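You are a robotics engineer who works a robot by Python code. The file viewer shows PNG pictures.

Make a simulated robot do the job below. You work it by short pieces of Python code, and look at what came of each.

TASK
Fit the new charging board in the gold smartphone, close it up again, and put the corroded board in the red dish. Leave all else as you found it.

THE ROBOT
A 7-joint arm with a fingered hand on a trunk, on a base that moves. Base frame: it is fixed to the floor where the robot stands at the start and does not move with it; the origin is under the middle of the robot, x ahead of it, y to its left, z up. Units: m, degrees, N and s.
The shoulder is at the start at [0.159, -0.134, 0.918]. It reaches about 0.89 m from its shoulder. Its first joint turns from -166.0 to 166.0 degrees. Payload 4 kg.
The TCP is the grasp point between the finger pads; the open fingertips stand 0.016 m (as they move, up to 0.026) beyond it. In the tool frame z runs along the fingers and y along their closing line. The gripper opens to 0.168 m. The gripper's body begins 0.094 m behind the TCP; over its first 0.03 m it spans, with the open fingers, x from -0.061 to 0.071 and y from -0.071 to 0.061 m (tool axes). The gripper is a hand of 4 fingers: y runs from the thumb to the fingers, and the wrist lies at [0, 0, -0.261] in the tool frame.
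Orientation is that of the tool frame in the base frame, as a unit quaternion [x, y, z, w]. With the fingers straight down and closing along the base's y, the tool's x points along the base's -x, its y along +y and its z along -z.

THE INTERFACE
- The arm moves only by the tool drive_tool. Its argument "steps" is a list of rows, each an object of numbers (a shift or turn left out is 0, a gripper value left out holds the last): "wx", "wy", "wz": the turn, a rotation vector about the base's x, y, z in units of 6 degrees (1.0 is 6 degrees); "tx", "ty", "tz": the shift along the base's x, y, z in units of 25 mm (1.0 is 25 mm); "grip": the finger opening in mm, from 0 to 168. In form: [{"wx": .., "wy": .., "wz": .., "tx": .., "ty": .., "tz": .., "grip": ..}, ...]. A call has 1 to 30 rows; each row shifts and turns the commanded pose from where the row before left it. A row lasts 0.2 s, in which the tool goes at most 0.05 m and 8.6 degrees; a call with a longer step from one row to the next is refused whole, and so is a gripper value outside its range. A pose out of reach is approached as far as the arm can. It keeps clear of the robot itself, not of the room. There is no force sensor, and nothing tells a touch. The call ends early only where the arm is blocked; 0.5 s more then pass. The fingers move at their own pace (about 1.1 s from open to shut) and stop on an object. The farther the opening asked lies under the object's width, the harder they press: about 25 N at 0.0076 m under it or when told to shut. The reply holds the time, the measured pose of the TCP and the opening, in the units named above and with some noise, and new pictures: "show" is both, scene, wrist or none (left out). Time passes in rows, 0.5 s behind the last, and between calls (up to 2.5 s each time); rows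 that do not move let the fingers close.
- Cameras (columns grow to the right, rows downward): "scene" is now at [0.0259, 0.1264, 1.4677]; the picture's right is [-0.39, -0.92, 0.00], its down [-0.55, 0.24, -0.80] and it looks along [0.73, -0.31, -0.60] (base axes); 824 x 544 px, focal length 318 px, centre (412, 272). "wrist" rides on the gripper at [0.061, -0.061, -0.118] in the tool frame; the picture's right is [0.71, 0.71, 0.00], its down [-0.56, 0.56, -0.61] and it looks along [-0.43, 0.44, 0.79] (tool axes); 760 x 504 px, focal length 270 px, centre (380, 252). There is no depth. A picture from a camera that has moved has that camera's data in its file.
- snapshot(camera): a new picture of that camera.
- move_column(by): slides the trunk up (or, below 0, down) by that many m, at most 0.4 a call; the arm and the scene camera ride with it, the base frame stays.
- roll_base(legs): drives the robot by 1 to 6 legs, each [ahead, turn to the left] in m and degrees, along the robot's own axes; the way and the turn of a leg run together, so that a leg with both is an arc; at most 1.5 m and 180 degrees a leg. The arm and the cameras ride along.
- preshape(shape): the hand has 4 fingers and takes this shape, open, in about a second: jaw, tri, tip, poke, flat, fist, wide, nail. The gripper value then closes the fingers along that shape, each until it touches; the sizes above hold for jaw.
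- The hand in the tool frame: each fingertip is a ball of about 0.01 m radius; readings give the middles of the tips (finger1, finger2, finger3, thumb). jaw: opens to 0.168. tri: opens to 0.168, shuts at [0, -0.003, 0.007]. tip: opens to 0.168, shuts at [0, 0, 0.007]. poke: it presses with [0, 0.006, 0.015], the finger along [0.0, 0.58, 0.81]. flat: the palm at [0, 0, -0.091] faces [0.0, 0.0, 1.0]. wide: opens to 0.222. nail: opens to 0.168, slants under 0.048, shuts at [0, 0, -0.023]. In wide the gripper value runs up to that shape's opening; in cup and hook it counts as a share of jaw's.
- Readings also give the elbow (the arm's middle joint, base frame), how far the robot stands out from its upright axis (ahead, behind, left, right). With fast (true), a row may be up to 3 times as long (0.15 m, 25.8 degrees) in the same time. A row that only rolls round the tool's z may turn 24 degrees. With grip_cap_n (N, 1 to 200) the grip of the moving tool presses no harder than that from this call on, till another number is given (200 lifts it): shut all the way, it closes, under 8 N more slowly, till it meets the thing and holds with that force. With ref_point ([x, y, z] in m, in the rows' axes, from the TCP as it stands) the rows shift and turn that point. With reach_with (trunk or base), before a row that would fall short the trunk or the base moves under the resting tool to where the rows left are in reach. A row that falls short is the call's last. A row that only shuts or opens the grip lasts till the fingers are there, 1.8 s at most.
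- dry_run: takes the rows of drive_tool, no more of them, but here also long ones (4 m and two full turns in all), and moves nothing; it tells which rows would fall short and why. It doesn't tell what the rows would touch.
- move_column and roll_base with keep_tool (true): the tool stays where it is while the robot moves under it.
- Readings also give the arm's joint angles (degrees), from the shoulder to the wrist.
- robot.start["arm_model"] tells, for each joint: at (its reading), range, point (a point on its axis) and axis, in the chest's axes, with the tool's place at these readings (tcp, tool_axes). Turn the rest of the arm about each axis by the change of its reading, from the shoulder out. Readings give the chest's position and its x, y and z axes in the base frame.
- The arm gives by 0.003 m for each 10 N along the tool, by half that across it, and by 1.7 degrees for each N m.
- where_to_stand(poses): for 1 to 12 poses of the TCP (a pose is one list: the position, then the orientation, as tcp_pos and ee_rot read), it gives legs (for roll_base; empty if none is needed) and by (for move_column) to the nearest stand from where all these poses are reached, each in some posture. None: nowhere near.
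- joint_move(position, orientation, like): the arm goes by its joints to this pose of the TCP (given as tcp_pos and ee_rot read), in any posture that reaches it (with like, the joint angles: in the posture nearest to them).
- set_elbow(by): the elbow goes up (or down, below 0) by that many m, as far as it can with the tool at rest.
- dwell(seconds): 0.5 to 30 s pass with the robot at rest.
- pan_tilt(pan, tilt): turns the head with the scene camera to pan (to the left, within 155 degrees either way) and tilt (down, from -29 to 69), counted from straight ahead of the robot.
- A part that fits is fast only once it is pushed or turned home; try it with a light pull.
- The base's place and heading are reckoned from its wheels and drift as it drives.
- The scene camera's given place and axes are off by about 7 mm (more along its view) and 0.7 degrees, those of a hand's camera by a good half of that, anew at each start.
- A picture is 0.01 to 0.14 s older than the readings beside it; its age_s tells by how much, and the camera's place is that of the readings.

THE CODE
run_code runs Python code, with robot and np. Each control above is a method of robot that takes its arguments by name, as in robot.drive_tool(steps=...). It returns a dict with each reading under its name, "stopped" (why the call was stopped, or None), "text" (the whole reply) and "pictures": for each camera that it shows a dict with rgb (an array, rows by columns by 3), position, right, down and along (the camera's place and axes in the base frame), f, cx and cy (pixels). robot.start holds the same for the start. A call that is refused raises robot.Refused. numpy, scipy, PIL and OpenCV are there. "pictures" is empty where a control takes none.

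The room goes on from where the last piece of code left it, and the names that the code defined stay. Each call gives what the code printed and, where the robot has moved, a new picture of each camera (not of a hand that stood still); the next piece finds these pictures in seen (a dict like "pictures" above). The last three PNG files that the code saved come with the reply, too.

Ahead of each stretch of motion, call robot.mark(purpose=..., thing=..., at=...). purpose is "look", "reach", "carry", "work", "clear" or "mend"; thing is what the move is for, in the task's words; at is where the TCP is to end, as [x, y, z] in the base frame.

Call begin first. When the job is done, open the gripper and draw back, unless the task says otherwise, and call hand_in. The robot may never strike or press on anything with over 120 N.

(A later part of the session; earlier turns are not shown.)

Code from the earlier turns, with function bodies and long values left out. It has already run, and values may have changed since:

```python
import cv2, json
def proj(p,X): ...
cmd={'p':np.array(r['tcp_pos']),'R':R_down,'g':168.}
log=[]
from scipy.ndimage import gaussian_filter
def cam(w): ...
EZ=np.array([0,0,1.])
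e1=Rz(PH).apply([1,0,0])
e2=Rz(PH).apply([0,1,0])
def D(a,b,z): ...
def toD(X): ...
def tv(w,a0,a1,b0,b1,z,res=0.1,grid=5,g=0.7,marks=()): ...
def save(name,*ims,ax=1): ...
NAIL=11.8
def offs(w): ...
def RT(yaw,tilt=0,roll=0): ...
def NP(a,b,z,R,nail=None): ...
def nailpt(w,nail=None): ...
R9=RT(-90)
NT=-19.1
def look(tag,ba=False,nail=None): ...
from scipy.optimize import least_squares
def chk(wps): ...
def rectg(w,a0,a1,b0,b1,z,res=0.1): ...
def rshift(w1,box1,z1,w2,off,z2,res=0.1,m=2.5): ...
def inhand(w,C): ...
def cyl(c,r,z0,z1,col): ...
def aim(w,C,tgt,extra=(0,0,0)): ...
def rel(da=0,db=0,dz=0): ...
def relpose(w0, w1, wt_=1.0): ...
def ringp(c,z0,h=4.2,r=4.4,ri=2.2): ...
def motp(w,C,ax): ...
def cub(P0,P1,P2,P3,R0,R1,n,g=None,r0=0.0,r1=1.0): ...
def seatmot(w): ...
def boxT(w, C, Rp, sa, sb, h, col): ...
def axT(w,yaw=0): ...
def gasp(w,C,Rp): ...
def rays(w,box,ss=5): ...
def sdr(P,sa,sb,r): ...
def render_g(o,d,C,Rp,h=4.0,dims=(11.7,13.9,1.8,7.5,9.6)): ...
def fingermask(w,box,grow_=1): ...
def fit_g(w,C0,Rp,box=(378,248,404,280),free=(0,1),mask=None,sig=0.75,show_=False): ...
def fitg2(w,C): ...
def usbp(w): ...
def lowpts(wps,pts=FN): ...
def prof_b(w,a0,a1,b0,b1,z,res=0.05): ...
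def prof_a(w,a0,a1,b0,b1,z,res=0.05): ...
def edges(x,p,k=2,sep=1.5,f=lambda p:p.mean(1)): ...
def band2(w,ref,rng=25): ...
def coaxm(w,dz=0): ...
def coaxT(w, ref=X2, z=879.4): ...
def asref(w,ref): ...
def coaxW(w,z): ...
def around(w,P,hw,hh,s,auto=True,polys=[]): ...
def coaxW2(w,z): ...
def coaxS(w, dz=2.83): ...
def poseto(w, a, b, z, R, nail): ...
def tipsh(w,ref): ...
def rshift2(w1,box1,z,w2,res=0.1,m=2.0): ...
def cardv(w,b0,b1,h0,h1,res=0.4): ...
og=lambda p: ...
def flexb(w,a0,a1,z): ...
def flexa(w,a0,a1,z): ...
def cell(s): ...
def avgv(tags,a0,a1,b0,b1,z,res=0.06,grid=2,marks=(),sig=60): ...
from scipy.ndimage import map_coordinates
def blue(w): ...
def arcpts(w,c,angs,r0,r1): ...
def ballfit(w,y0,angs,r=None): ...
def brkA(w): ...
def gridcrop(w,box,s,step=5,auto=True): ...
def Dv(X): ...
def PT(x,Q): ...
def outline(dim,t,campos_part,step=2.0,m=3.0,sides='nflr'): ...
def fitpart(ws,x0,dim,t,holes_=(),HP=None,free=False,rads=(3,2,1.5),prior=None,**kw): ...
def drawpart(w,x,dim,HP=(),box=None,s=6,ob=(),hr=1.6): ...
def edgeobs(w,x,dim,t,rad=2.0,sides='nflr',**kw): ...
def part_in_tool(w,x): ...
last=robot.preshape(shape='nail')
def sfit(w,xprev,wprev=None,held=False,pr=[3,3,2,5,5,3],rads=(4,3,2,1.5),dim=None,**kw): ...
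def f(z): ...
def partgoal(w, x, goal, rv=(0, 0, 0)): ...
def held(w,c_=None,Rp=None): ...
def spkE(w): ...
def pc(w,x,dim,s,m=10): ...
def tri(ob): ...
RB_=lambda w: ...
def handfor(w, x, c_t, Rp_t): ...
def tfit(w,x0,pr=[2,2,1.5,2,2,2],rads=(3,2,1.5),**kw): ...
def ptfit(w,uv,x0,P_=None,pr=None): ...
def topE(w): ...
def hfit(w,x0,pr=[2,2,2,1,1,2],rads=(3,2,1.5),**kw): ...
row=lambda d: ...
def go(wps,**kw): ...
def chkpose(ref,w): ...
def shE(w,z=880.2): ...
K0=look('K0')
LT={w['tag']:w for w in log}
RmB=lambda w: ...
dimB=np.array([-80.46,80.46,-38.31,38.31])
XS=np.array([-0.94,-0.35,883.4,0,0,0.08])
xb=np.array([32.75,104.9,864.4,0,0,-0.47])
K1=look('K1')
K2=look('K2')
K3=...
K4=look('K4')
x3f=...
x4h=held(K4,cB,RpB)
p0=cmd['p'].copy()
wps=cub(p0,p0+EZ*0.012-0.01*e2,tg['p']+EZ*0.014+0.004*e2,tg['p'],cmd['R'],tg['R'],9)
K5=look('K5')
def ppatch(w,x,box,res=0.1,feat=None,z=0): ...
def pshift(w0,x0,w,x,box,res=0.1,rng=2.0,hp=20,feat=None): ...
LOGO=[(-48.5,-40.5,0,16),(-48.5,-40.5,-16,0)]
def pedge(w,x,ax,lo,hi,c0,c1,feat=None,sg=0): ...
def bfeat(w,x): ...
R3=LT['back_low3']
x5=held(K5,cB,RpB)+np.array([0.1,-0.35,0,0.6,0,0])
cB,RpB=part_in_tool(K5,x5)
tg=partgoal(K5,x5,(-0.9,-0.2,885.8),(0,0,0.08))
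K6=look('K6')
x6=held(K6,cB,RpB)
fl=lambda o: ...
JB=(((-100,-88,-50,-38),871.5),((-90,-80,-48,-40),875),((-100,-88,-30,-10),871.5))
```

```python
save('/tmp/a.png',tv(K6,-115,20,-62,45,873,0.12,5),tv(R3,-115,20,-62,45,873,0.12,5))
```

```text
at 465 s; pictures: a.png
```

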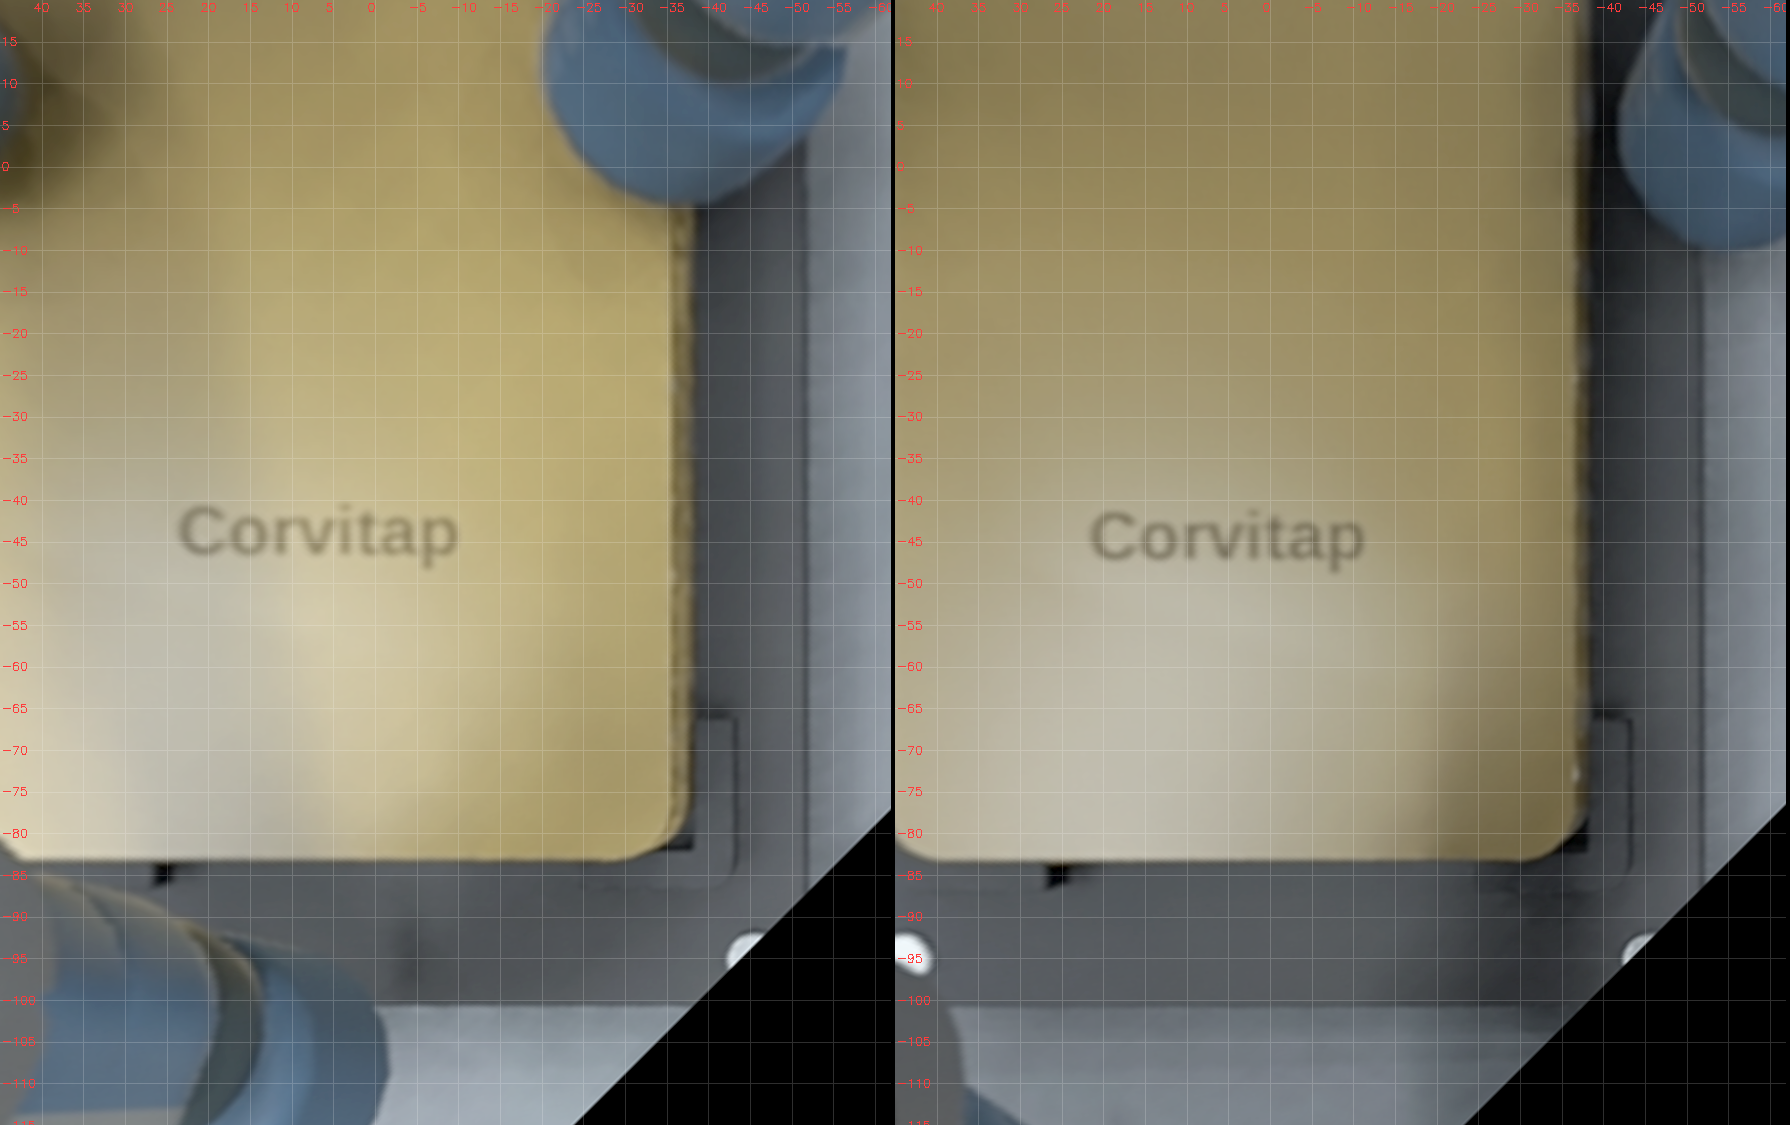

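```python
def jigf(w):
    J=np.array([0,0,871.5,0,0,0.]); J2=np.array([0,0,875.5,0,0,0.])
    return dict(right=[float(pedge(w,J,1,-54,-49,c,c+15,None,-1)) for c in(-75,-55,-35)],near=[float(pedge(w,J,0,-104,-98,c,c+10,None,-1)) for c in(-22,-12)],sq=[float(pedge(w,J2,0,-84,-80,-37.8,-36,None,-1)),float(pedge(w,J2,1,-40.5,-36.5,-81,-79.5,None,-1))],notch=rshift2(R3,(-87.5,-84,22,28),873,w))
for w in(R3,LT['back_low'],LT['back_hover'],K5,K6): print(w['tag'],jigf(w))
```

```text
back_low3 {'right': [-52.05, -52.05, -52.0], 'near': [-101.3, -101.3], 'sq': [-81.95, -38.6], 'notch': (-0.0, 0.0, 1.0)}
back_low {'right': [-52.05, -52.0, -51.95], 'near': [-101.25, -101.3], 'sq': [-81.95, -38.6], 'notch': (0.09, 0.01, 1.0)}
back_hover {'right': [-52.0, -52.0, -52.0], 'near': [-101.15, -101.2], 'sq': [-81.75, -38.7], 'notch': (0.27, -0.39, 0.98)}
K5 {'right': [-52.1, -52.1, -52.05], 'near': [-101.0, -101.05], 'sq': [-81.65, -38.8], 'notch': (0.03, -0.33, 0.99)}
K6 {'right': [-52.0, -51.95, -51.95], 'near': [-101.1, -101.1], 'sq': [-81.7, -38.65], 'notch': (0.14, -0.1, 0.99)}
at 465 s; pictures: none, as the robot has not moved
```

```python
tg=partgoal(K6,x6,(-0.75,-0.25,884.9),(0,-0.1,0.08))
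go([dict(p=tg['p'],R=tg['R'],n=2),dict(n=1)])
K7=look('K7'); x7=held(K7,cB,RpB); print(np.round(x7,2))
print(fl(bfeat(K7,x7)),[np.round(pshift(R3,XS,K7,x7,b),2).tolist() for b in LOGO],jigf(K7))
```

```text
t 465.8 stopped None tcp [0.5665, -0.019, 0.9009] err mm [-1.   3.1 -1. ] rot err [-0.06 -0.29  0.06] open 0.0579 tips [-0.0003, 0.0364, 0.0064] [-0.0001, -0.0363, 0.0053] q [18.2, -23.7, 8.5, 106.8, 0.2, 64.3, -100.1]
K7 n 24 29 sd [0.1  0.09 0.27] nail [ -0.93   0.67 882.44] p-cmd [-0.67  2.32 -0.38] R-cmd [-0.06 -0.26  0.13]
[ -0.9    0.24 884.43  -0.2   -0.17   0.44]
{'near': [-80.45, -80.6, -80.7], 'far': [80.65, 80.9, 80.8], 'left': [38.6, 38.6, 38.55, 38.7], 'right': [-38.2, -38.2, -38.2, -38.2], 'win': [51.75, 74.15, 17.65, 28.5]} [[0.02, -0.03, 0.99], [0.02, -0.1, 0.99]] {'right': [-51.95, -51.9, -51.9], 'near': [-101.05, -101.0], 'sq': [-81.7, -38.7], 'notch': (0.02, -0.23, 0.99)}
at 466 s; pictures: scene, wrist
```

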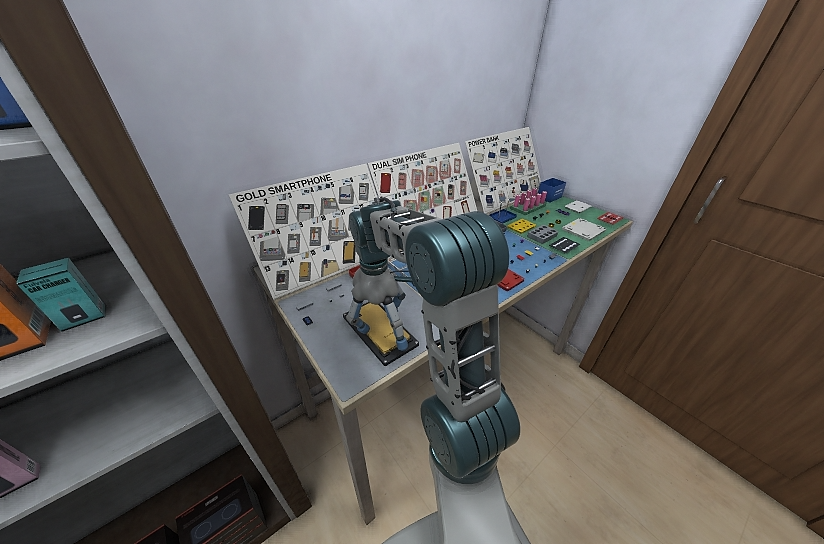

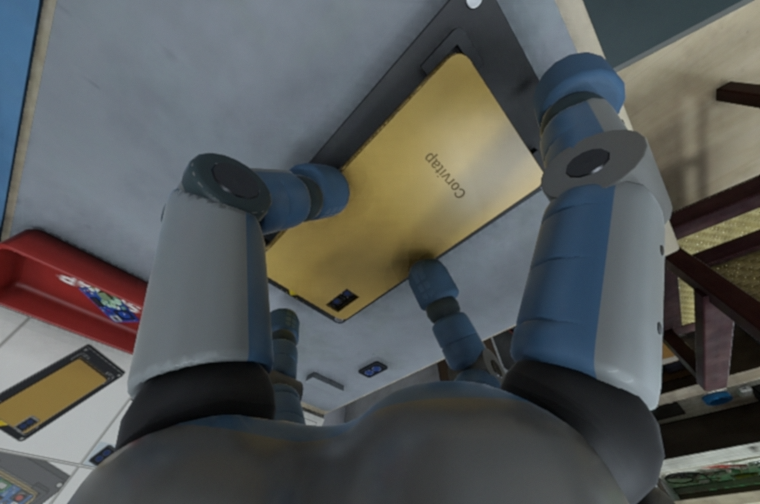

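```python
tg=partgoal(K7,x7,(-0.75,-0.35,884.3),(-0.1,-0.1,0.2))
go([dict(p=tg['p'],R=tg['R'],n=1),dict(n=1)])
K8=look('K8'); x8=held(K8,cB,RpB); print(np.round(x8,2))
print(fl(bfeat(K8,x8)),[np.round(pshift(R3,XS,K8,x8,b),2).tolist() for b in LOGO],jigf(K8))
```

```text
t 466.3 stopped None tcp [0.568, -0.0205, 0.9003] err mm [ 0.2  2.1 -1.5] rot err [ 0.04  0.1  -0.05] open 0.0579 tips [-0.0003, 0.0364, 0.0064] [-0.0001, -0.0363, 0.0053] q [18.2, -23.3, 9.1, 106.1, -0.2, 64.8, -99.5]
K8 n 23 28 sd [0.11 0.1  0.27] nail [ -0.34   0.28 881.97] p-cmd [-0.19  2.6  -0.72] R-cmd [ 0.    0.06 -0.05]
[ -0.3   -0.16 883.96   0.04   0.19   0.01]
{'near': [-80.45, -80.55, -80.75], 'far': [81.0, 81.75, 81.0], 'left': [38.45, 38.55, 38.75, 38.85], 'right': [-38.25, -38.2, -38.2, -38.2], 'win': [52.0, 74.45, 17.9, 28.75]} [[0.01, -0.06, 0.99], [0.01, -0.12, 0.99]] {'right': [-51.95, -51.9, -51.9], 'near': [-101.05, -101.05], 'sq': [-81.7, -38.65], 'notch': (0.12, -0.09, 0.98)}
at 466 s; pictures: scene, wrist
```

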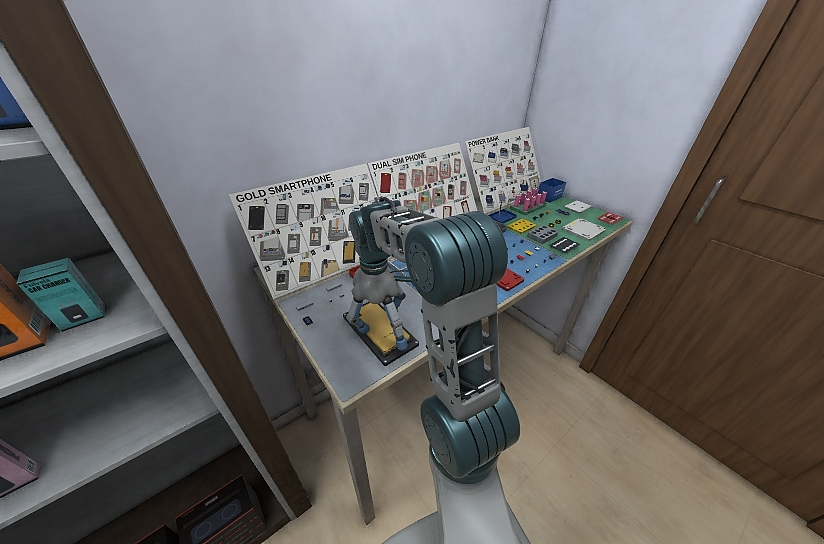

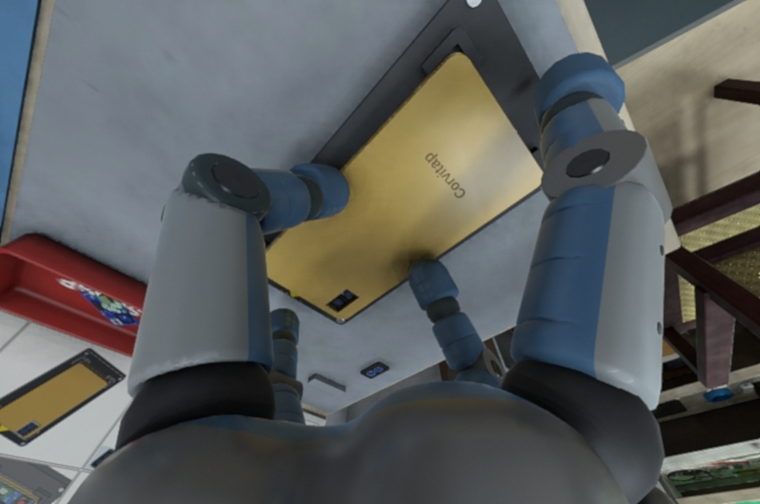

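```python
robot.mark(purpose='work',thing='gold back cover of the smartphone',at=np.round(D(-0.94,0.1,900.3),4).tolist())
go([dict(p=rel(-0.2,0,-1.6),n=1),dict(p=rel(-0.2,0,-6.0),n=3),dict(n=1)])
K9=look('K9'); x9=held(K9,cB,RpB); print(np.round(x9,2))
print(fl(bfeat(K9,XS)),[np.round(pshift(R3,XS,K9,XS,b),2).tolist() for b in LOGO],jigf(K9))
print(fl(bfeat(R3,XS)),last['fingertips'])
save('/tmp/a.png',tv(K9,-90,90,-48,48,883.4,0.15,10),tv(R3,-90,90,-48,48,883.4,0.15,10))
```

```text
t 467.4 stopped None tcp [0.5673, -0.0199, 0.899] err mm [-0.4  2.8  3.2] rot err [-0.06 -0.03 -0.05] open 0.058 tips [-0.0003, 0.0364, 0.0064] [-0.0001, -0.0363, 0.0053] q [18.2, -23.4, 9.2, 106.5, -0.1, 64.2, -99.5]
K9 n 18 22 sd [0.1  0.1  0.26] nail [ -0.91   0.34 880.46] p-cmd [-0.58  2.6   3.77] R-cmd [-0.08  0.03 -0.12]
[ -0.88  -0.09 882.45  -0.05   0.18  -0.05]
{'near': [-80.55, -80.55, -80.7], 'far': [80.45, 82.25, 80.35], 'left': [38.6, 38.5, 38.25, 38.35], 'right': [-37.85, -37.95, -38.0, -38.3], 'win': [51.25, 74.2, 17.45, 28.4]} [[0.01, 0.16, 0.99], [-0.02, 0.15, 0.99]] {'right': [-51.95, -51.9, -51.9], 'near': [-101.3, -101.25], 'sq': [-81.9, -38.65], 'notch': (0.03, 0.03, 0.99)}
{'near': [-80.4, -80.55, -80.7], 'far': [80.3, 82.9, 80.3], 'left': [38.25, 38.3, 38.3, 38.4], 'right': [-38.1, -38.1, -38.2, -38.2], 'win': [51.5, 74.15, 17.45, 28.55]} [[0.0973, 0.0004, 0.0051], [-0.0003, 0.0364, 0.0064], [-0.0973, -0.0002, 0.0047], [-0.0001, -0.0363, 0.0053]]
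at 467 s; pictures: scene, wrist, a.png
```

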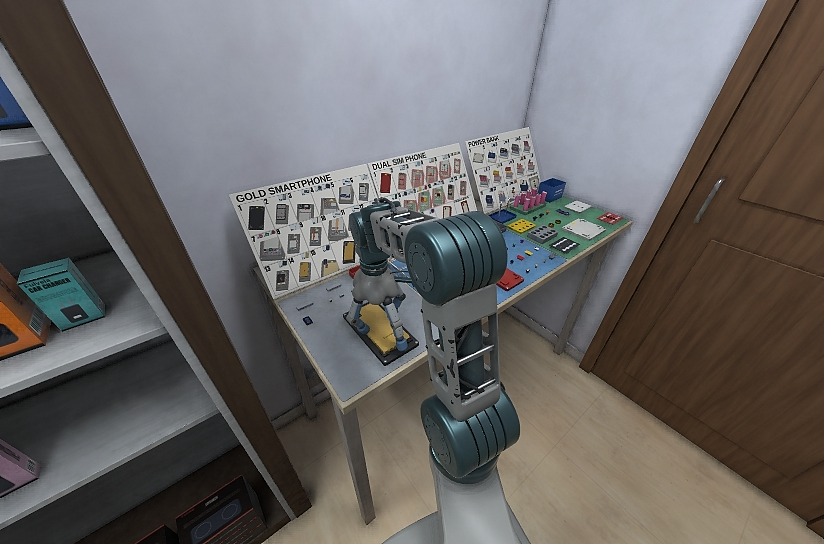

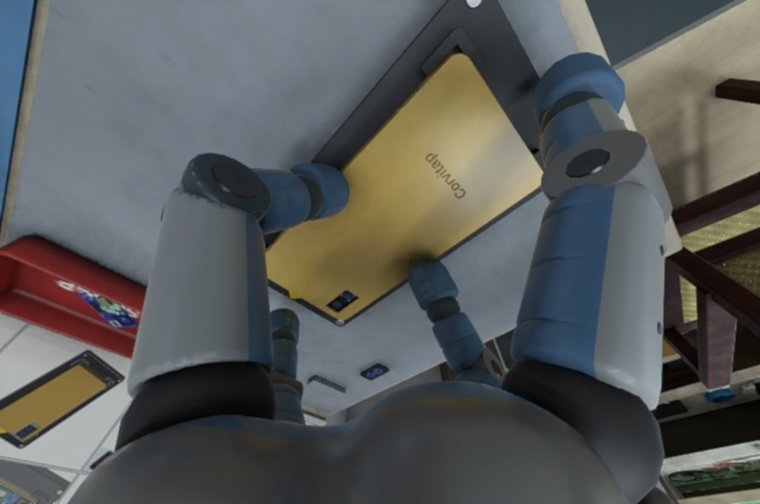

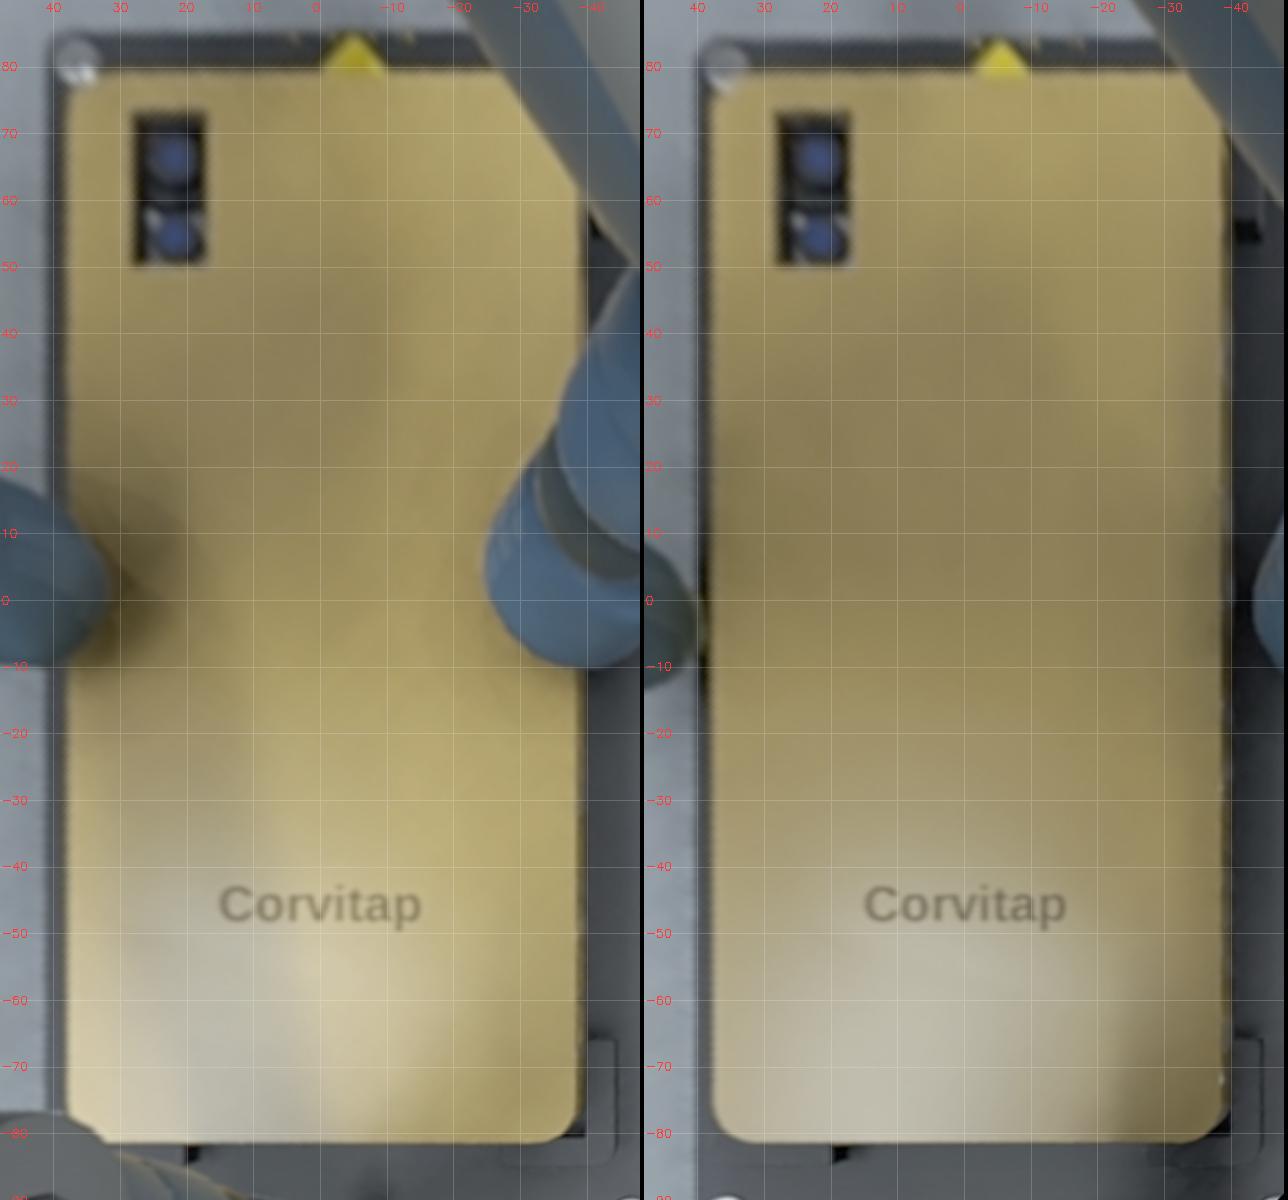

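```python
go([dict(p=rel(0,0,7.0),n=4)])
K10=look('K10'); print(np.round(held(K10,cB,RpB),2))
print(fl(bfeat(K10,XS)),[np.round(pshift(R3,XS,K10,XS,b),2).tolist() for b in LOGO],jigf(K10))
```

```text
t 468.4 stopped None tcp [0.5674, -0.0202, 0.8994] err mm [-0.3  2.5 -3.4] rot err [ 0.14  0.22 -0.05] open 0.0575 tips [-0.0003, 0.0364, 0.0064] [-0.0001, -0.0363, 0.0053] q [18.3, -23.3, 9.1, 106.3, -0.4, 64.6, -99.5]
K10 n 22 26 sd [0.11 0.11 0.23] nail [ -0.9    0.14 880.99] p-cmd [-0.43  2.39 -2.7 ] R-cmd [-0.06  0.28 -0.07]
[ -0.86  -0.3  882.98   0.04   0.42  -0.  ]
{'near': [-80.55, -80.6, -80.7], 'far': [80.8, 82.05, 80.65], 'left': [38.75, 38.65, 38.4, 38.45], 'right': [-37.95, -38.05, -38.05, -38.25], 'win': [51.5, 74.45, 17.4, 28.55]} [[0.07, 0.24, 0.99], [0.05, 0.19, 0.99]] {'right': [-52.05, -52.0, -51.95], 'near': [-101.35, -101.35], 'sq': [-81.9, -38.65], 'notch': (-0.07, 0.18, 0.99)}
at 468 s; pictures: scene, wrist
```

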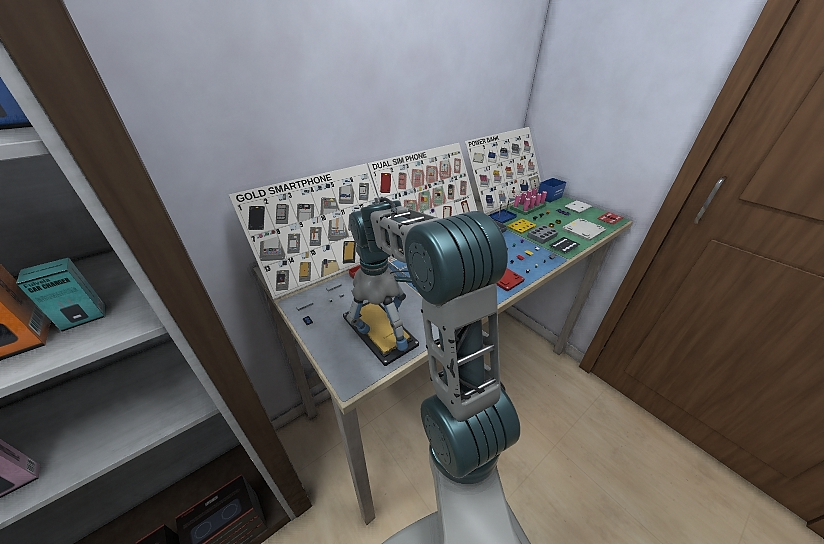

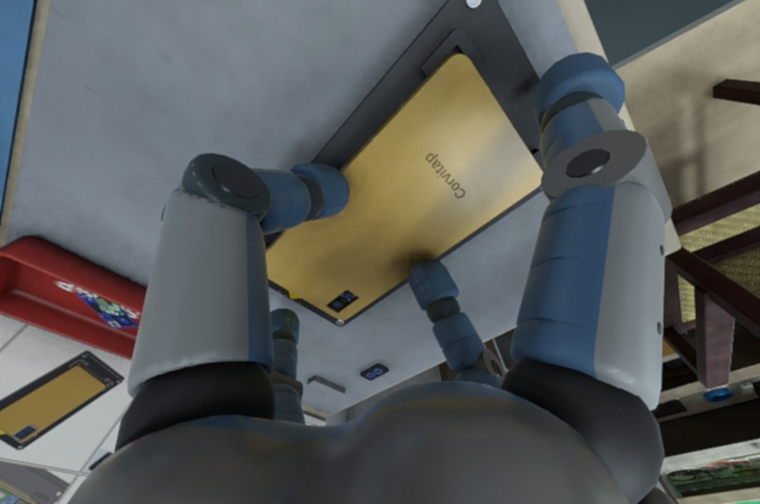

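```python
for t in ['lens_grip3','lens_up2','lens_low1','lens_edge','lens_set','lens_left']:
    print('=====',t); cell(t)
for w in log[:22]:
    if w['tag'].startswith('lens'):
        print(w['tag'],np.round(toD(w['p']),1),np.round(nailpt(w,NAIL),1),np.round((RT(-90).inv()*w['R']).as_rotvec(degrees=True),1),w['opening'],np.round(np.array(w['tips'])*1e3).tolist())
```

```text
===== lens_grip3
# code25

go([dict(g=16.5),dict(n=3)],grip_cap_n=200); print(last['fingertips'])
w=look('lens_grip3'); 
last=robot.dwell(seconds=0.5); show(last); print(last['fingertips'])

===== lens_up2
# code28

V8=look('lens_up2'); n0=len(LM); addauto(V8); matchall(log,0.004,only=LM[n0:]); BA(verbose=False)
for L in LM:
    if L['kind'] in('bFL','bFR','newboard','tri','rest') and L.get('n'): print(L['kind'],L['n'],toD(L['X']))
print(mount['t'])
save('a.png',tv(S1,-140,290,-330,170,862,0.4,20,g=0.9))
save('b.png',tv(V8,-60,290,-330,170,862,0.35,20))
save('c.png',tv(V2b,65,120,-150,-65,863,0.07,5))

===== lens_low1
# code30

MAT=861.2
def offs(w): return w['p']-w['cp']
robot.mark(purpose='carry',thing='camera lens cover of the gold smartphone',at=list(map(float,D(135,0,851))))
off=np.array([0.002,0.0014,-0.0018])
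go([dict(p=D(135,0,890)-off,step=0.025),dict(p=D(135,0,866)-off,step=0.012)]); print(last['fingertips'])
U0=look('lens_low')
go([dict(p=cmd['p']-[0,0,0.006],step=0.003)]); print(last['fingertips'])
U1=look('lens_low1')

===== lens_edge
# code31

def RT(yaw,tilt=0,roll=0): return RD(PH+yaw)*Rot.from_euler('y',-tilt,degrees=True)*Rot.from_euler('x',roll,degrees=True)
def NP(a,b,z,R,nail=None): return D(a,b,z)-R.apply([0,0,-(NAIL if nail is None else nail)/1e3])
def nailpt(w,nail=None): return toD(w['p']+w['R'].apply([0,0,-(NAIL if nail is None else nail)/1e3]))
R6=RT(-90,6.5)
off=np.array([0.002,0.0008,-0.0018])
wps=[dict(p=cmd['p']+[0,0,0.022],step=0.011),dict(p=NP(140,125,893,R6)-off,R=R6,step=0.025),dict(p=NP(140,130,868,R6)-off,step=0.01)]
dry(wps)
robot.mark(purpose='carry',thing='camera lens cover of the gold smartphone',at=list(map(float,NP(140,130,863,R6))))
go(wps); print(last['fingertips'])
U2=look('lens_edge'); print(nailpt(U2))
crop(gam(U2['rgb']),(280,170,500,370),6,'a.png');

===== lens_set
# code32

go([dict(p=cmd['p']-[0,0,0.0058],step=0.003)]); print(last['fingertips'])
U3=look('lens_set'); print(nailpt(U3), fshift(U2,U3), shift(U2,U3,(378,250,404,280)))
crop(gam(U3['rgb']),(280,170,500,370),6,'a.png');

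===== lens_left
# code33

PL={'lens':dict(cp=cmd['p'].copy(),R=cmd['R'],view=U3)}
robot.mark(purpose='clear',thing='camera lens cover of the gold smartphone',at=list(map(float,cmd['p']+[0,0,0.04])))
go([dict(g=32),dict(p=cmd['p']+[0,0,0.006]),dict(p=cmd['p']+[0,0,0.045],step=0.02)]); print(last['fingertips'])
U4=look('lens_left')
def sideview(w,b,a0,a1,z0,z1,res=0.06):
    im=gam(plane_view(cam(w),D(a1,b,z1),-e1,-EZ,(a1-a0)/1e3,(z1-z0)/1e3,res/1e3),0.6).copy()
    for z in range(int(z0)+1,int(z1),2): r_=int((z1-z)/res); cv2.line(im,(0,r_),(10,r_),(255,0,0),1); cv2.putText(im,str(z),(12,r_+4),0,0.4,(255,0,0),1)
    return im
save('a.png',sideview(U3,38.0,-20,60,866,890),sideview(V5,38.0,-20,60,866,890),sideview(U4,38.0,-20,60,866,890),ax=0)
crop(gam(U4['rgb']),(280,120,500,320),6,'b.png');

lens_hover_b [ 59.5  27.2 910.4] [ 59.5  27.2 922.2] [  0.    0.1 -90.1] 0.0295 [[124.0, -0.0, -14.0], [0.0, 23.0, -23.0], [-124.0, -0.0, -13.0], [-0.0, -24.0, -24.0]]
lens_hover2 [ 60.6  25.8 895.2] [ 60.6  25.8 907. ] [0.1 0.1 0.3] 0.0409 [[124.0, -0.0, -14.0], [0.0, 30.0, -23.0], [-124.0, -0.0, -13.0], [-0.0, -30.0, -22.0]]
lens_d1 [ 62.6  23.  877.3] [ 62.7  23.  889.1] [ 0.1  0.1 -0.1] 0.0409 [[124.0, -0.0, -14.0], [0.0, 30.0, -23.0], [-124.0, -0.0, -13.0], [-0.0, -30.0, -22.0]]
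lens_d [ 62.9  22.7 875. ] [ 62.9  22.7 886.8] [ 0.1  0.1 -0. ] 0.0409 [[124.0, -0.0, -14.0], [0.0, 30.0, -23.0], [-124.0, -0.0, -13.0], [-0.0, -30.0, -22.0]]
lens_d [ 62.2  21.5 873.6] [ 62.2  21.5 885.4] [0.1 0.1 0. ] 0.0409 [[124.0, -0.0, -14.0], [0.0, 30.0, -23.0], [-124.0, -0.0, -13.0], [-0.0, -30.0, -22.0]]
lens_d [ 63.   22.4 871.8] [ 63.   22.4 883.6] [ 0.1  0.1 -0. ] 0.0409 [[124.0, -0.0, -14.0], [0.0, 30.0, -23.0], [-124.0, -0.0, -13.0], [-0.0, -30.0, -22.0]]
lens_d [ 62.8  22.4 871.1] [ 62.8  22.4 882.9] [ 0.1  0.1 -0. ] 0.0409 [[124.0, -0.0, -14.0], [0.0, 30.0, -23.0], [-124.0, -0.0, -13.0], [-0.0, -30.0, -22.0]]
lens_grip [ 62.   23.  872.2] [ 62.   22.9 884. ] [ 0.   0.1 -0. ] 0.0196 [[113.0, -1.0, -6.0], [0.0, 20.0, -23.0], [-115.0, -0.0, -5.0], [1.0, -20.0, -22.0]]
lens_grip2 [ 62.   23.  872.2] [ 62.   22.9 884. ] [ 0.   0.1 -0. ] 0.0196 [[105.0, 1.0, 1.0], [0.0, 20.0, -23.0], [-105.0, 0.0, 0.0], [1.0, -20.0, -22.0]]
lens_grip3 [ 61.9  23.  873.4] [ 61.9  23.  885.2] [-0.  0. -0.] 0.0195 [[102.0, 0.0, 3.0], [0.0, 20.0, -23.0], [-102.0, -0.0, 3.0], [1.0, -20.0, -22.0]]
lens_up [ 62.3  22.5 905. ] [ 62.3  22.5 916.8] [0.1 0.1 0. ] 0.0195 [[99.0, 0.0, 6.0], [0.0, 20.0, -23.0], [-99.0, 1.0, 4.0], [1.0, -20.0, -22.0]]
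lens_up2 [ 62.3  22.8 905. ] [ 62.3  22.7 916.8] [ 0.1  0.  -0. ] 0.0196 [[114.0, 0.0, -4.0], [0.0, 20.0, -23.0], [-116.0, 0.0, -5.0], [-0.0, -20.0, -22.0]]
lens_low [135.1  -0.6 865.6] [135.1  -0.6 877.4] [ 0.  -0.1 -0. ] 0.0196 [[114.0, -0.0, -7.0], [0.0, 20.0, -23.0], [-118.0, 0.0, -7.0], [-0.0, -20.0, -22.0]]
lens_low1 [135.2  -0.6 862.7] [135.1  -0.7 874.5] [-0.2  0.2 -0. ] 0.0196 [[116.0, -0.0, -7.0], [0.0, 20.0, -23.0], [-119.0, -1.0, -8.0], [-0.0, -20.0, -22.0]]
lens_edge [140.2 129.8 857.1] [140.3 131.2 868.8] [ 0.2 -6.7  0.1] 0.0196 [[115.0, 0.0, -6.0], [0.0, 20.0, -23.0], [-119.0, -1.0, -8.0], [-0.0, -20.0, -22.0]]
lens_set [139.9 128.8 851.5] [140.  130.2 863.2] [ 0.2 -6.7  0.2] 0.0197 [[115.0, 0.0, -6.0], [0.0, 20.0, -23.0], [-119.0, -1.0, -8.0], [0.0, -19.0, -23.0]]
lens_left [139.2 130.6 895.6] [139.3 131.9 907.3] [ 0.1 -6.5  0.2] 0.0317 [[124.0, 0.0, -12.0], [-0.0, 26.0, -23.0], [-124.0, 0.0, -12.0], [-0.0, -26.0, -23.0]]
at 468 s; pictures: none, as the robot has not moved
```

```python
save('/tmp/a.png',tv(K0,115,162,112,148,864.5,0.08,5),tv(K1,115,162,112,148,864.5,0.08,5),tv(LT['lens_left'],115,162,112,148,864.5,0.08,5),tv(LT['H1'],115,162,112,148,864.5,0.08,5))
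save('/tmp/b.png',tv(LT['lens_hover_b'],40,85,5,41,886,0.08,5),tv(LT['lens_hover2'],40,85,5,41,886,0.08,5),tv(LT['lens_grip3'],40,85,5,41,886,0.08,5),tv(LT['lens_up2'],40,85,5,41,886,0.08,5))
save('/tmp/c.png',LT['lens_grip3']['rgb'],LT['lens_set']['rgb'])
```

```text
at 468 s; pictures: a.png, b.png, c.png
```

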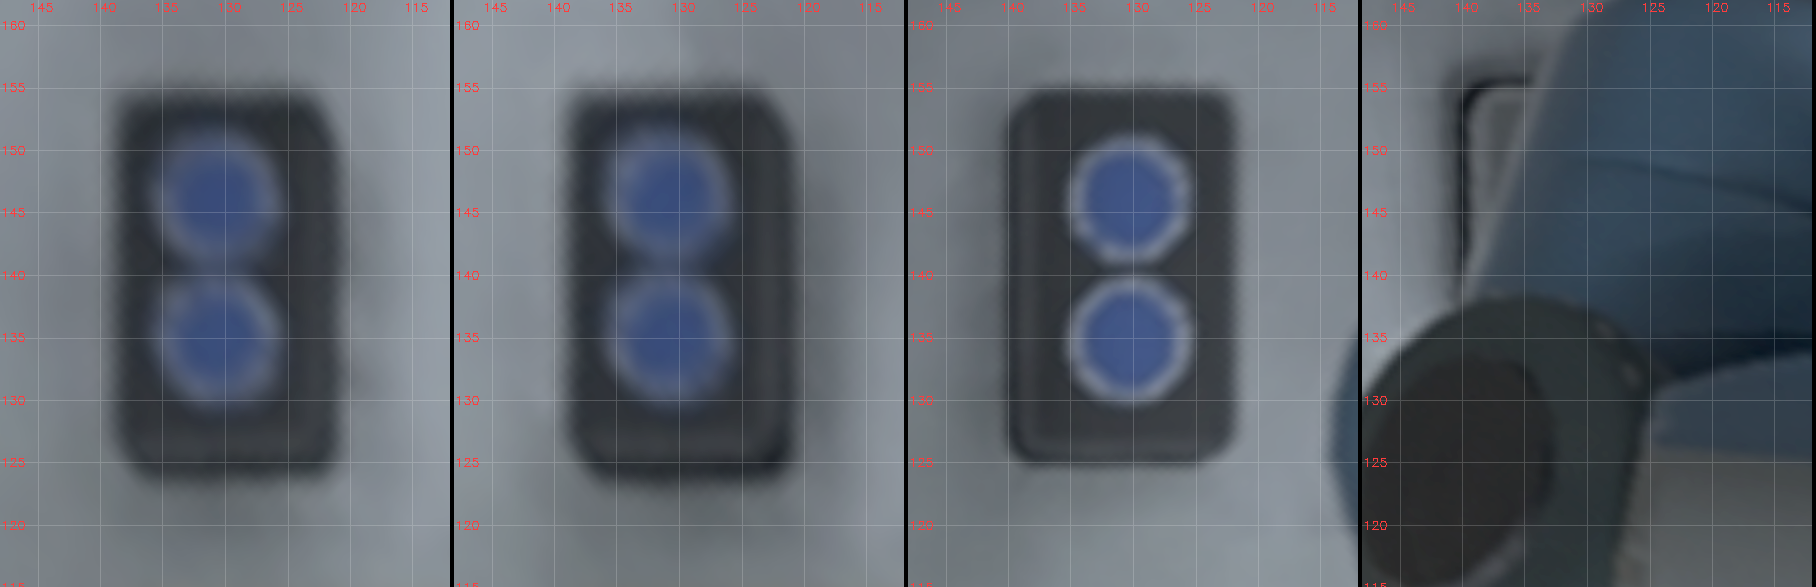

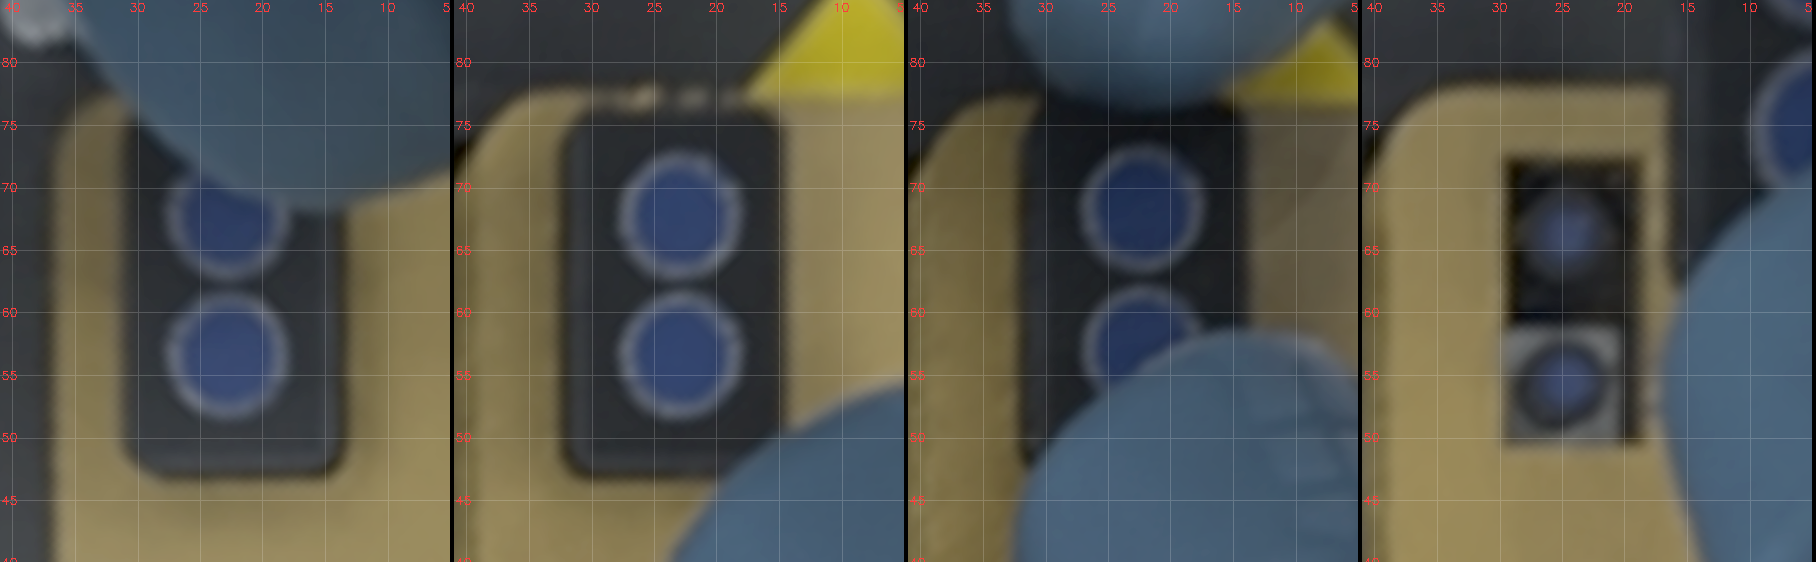

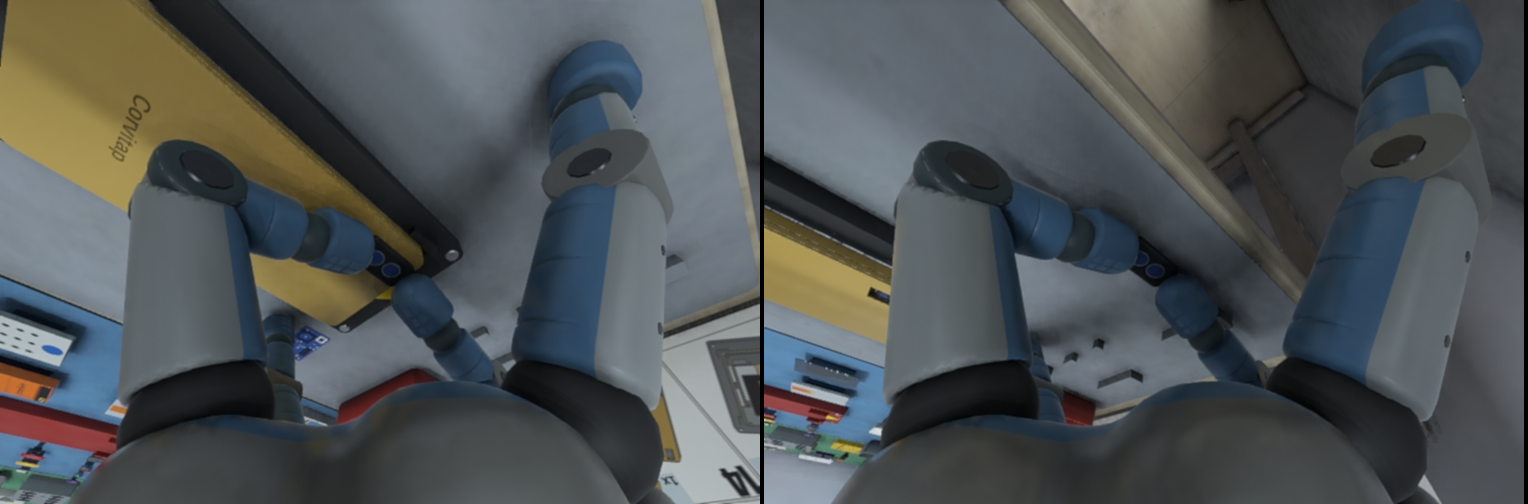

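```python
def BL(w): 
    r=w['rgb'].astype(float); return r[...,2]-0.5*(r[...,0]+r[...,1])
def circ(w,c,z,r=4.3,arc=(0,360),dr=1.4):
    # centre of a blue lens disc in plane z: radial edges of blueness, robust circle fit
    G=gaussian_filter(BL(w),0.5); c=np.array(c,float); cm=cam(w)
    for it in range(3):
        P=[]
        for th in np.radians(np.arange(arc[0],arc[1],8)):
            d=np.array([np.cos(th),np.sin(th)]); rr=np.arange(r-dr,r+dr,0.05); Q=c+rr[:,None]*d
            uv=proj(cm,Dv(np.c_[Q,np.full(len(rr),z)])); p=map_coordinates(G,[uv[:,1]-.5,uv[:,0]-.5],order=3)
            g=-np.gradient(gaussian_filter(p,3)); j=g.argmax()
            if 3<j<len(rr)-4: P.append(Q[j])
        P=np.array(P); s=least_squares(lambda y:np.r_[(np.linalg.norm(P-y[:2],axis=1)-y[2])/0.12,(y[2]-4.3)/0.1],[*c,r],loss='cauchy'); c=s.x[:2]; r=s.x[2]
    return c,r,len(P),np.median(abs(s.fun))*0.12
def cuv(w,c,z,**k):
    c,r,n,e=circ(w,c,z,**k); print('  ',w['tag'],np.round(c,2),round(r,2),n,round(e,2)); return (w,proj(cam(w),Dv(np.array([[*c,z]])))[0])
for c,ts in(((56.6,22.8),['lens_hover_b','lens_hover2']),((67.8,22.8),['lens_hover2','lens_d1'])):
    print(tri([cuv(LT[t],c,886) for t in ts]))
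for c in((134.8,130.5),(146,130.5)):
    print(tri([cuv(w,c,864.5) for w in(K0,K1,K2,K3,LT['lens_left'],LT['back_left'])]))
```

```text
   lens_hover_b [56.59 22.76] 4.11 45 0.08
   lens_hover2 [56.69 22.97] 4.08 45 0.1
(array([ 56.7349,  22.8626, 885.7761]), array([-0.1,  0.1, -0.1, -0.1]))
   lens_hover2 [67.85 22.96] 4.09 45 0.1
   lens_d1 [67.64 22.93] 4.11 45 0.11
(array([ 68.7332,  22.0309, 884.2873]), array([-0.1,  0. ,  0.1, -0. ]))
   K0 [134.77 130.72] 4.11 45 0.06
   K1 [134.85 130.69] 4.14 45 0.1
   K2 [134.84 130.82] 4.2 45 0.13
   K3 [134.88 130.57] 4.16 45 0.1
   lens_left [134.8  130.27] 4.07 45 0.1
   back_left [134.6  130.28] 4.14 45 0.1
(array([134.5806, 130.4738, 864.7392]), array([-0.1, -0. , -0.1, -0. , -0.2, -0.1,  0.1,  0. , -0.1, -0.2,  0.1,  0.3]))
   K0 [146.21 130.57] 4.14 45 0.13
   K1 [146.53 130.85] 4.13 45 0.09
   K2 [146.56 130.83] 4.09 45 0.13
   K3 [146.49 130.7 ] 4.17 45 0.08
   lens_left [146.08 130.36] 4.13 45 0.1
   back_left [146.12 130.47] 4.1 45 0.1
(array([145.9457, 130.488 , 864.8521]), array([ 0. ,  0.1, -0. , -0.2, -0. , -0.1,  0.1, -0. , -0. ,  0.1,  0.1,  0.2]))
at 468 s; pictures: none, as the robot has not moved
```

```python
XL0=np.array([140.25,130.5,864.7,0,0,0.]); XLS=np.array([62.27,22.87,885.8,0,0,0.05]); dimL=np.array([-14.5,14.5,-8.5,8.5])
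off=np.array([-0.5,2.2,-1.0])/1e3
pt=NP(139.9,130.5,871.0,R9,NT)-off
p1=rel(0,0,6)
w1=[dict(g=70,n=1),dict(p=p1,n=1)]
w2=cub(p1,p1+EZ*0.03+0.01*e1,pt+EZ*0.045-0.008*e1-0.008*e2,pt,cmd['R'],R9,15,r0=0.07,r1=0.87)
w2[3]['g']=50; w2[5]['g']=32; w2[7]['g']=20
chk(w1+w2); print([np.round(toD(w_['p'])).tolist() for w_ in w2])
```

```text
17 max step 21.9 7.5 every row is in reach
[[1.0, -2.0, 913.0], [5.0, 1.0, 917.0], [12.0, 6.0, 921.0], [21.0, 14.0, 924.0], [33.0, 25.0, 927.0], [47.0, 38.0, 928.0], [62.0, 52.0, 929.0], [78.0, 68.0, 927.0], [93.0, 82.0, 925.0], [107.0, 96.0, 921.0], [119.0, 107.0, 916.0], [128.0, 116.0, 910.0], [134.0, 123.0, 903.0], [138.0, 126.0, 897.0], [140.0, 128.0, 891.0]]
at 468 s; pictures: scene, wrist
```

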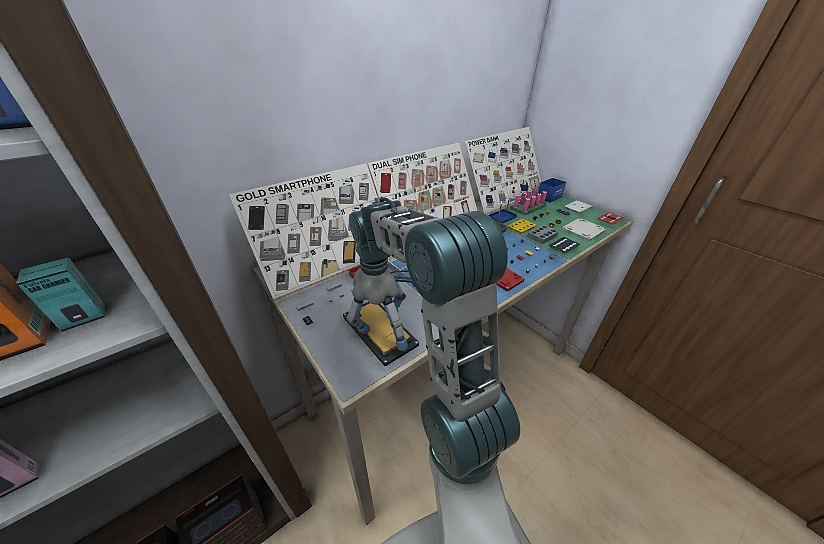

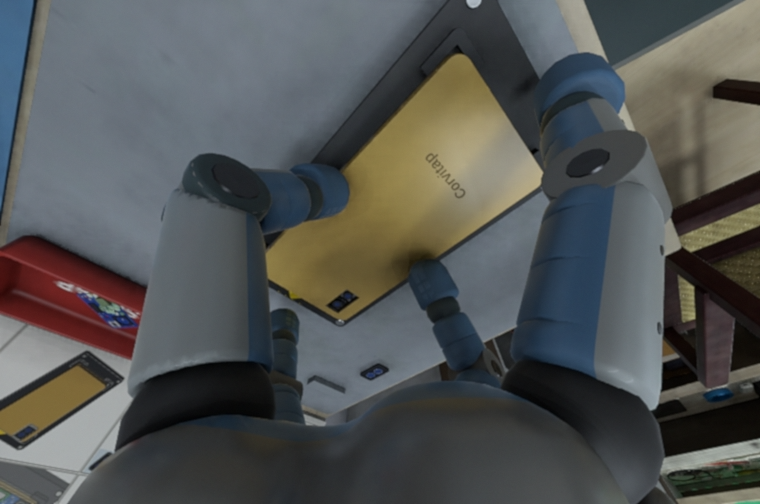

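```python
robot.mark(purpose='clear',thing='gold back cover of the smartphone',at=np.round(K10['p']+EZ*0.008,4).tolist())
go(w1)
robot.mark(purpose='reach',thing='camera lens cover of the gold smartphone',at=np.round(NP(139.9,130.5,862.7,R9,NT),4).tolist())
go(w2,grip_cap_n=200)
L0=look('L0')
print(tri([cuv(w,(145.9,130.5),864.8) for w in(K0,K1,L0)]))
save('/tmp/a.png',tv(L0,115,162,112,148,864.8,0.08,5),tv(L0,-90,90,-48,48,883.4,0.3,10))
```

```text
t 469.9 stopped None tcp [0.566, -0.0205, 0.9063] err mm [-1.7  2.2 -2.5] rot err [ 0.04  0.1  -0.05] open 0.0702 tips [0.0013, 0.0443, 0.0069] [-0.0003, -0.0434, 0.0066] q [18.2, -23.2, 8.4, 105.6, -0.3, 65.9, -99.5]
t 473.4 stopped None tcp [0.6679, 0.1426, 0.8913] err mm [-2.6  3.1  0.2] rot err [0.14 0.18 0.15] open 0.0192 tips [0.0007, 0.0188, 0.0069] [-0.0005, -0.0189, 0.0075] q [-8.8, -5.6, 33.8, 72.4, -0.9, 74.0, 0.4]
L0 n 12 40 sd [0.23 0.21 0.25] nail [139.05 131.49 871.98] p-cmd [-1.51  2.87 -0.02] R-cmd [0.21 0.18 0.03]
   K0 [145.95 130.46] 4.13 45 0.11
   K1 [146.11 130.64] 4.11 45 0.09
   L0 [145.98 130.41] 4.14 45 0.08
(array([145.8909, 130.4746, 864.942 ]), array([ 0. ,  0.1, -0.1, -0.1, -0. , -0. ]))
at 473 s; pictures: scene, wrist, a.png
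```

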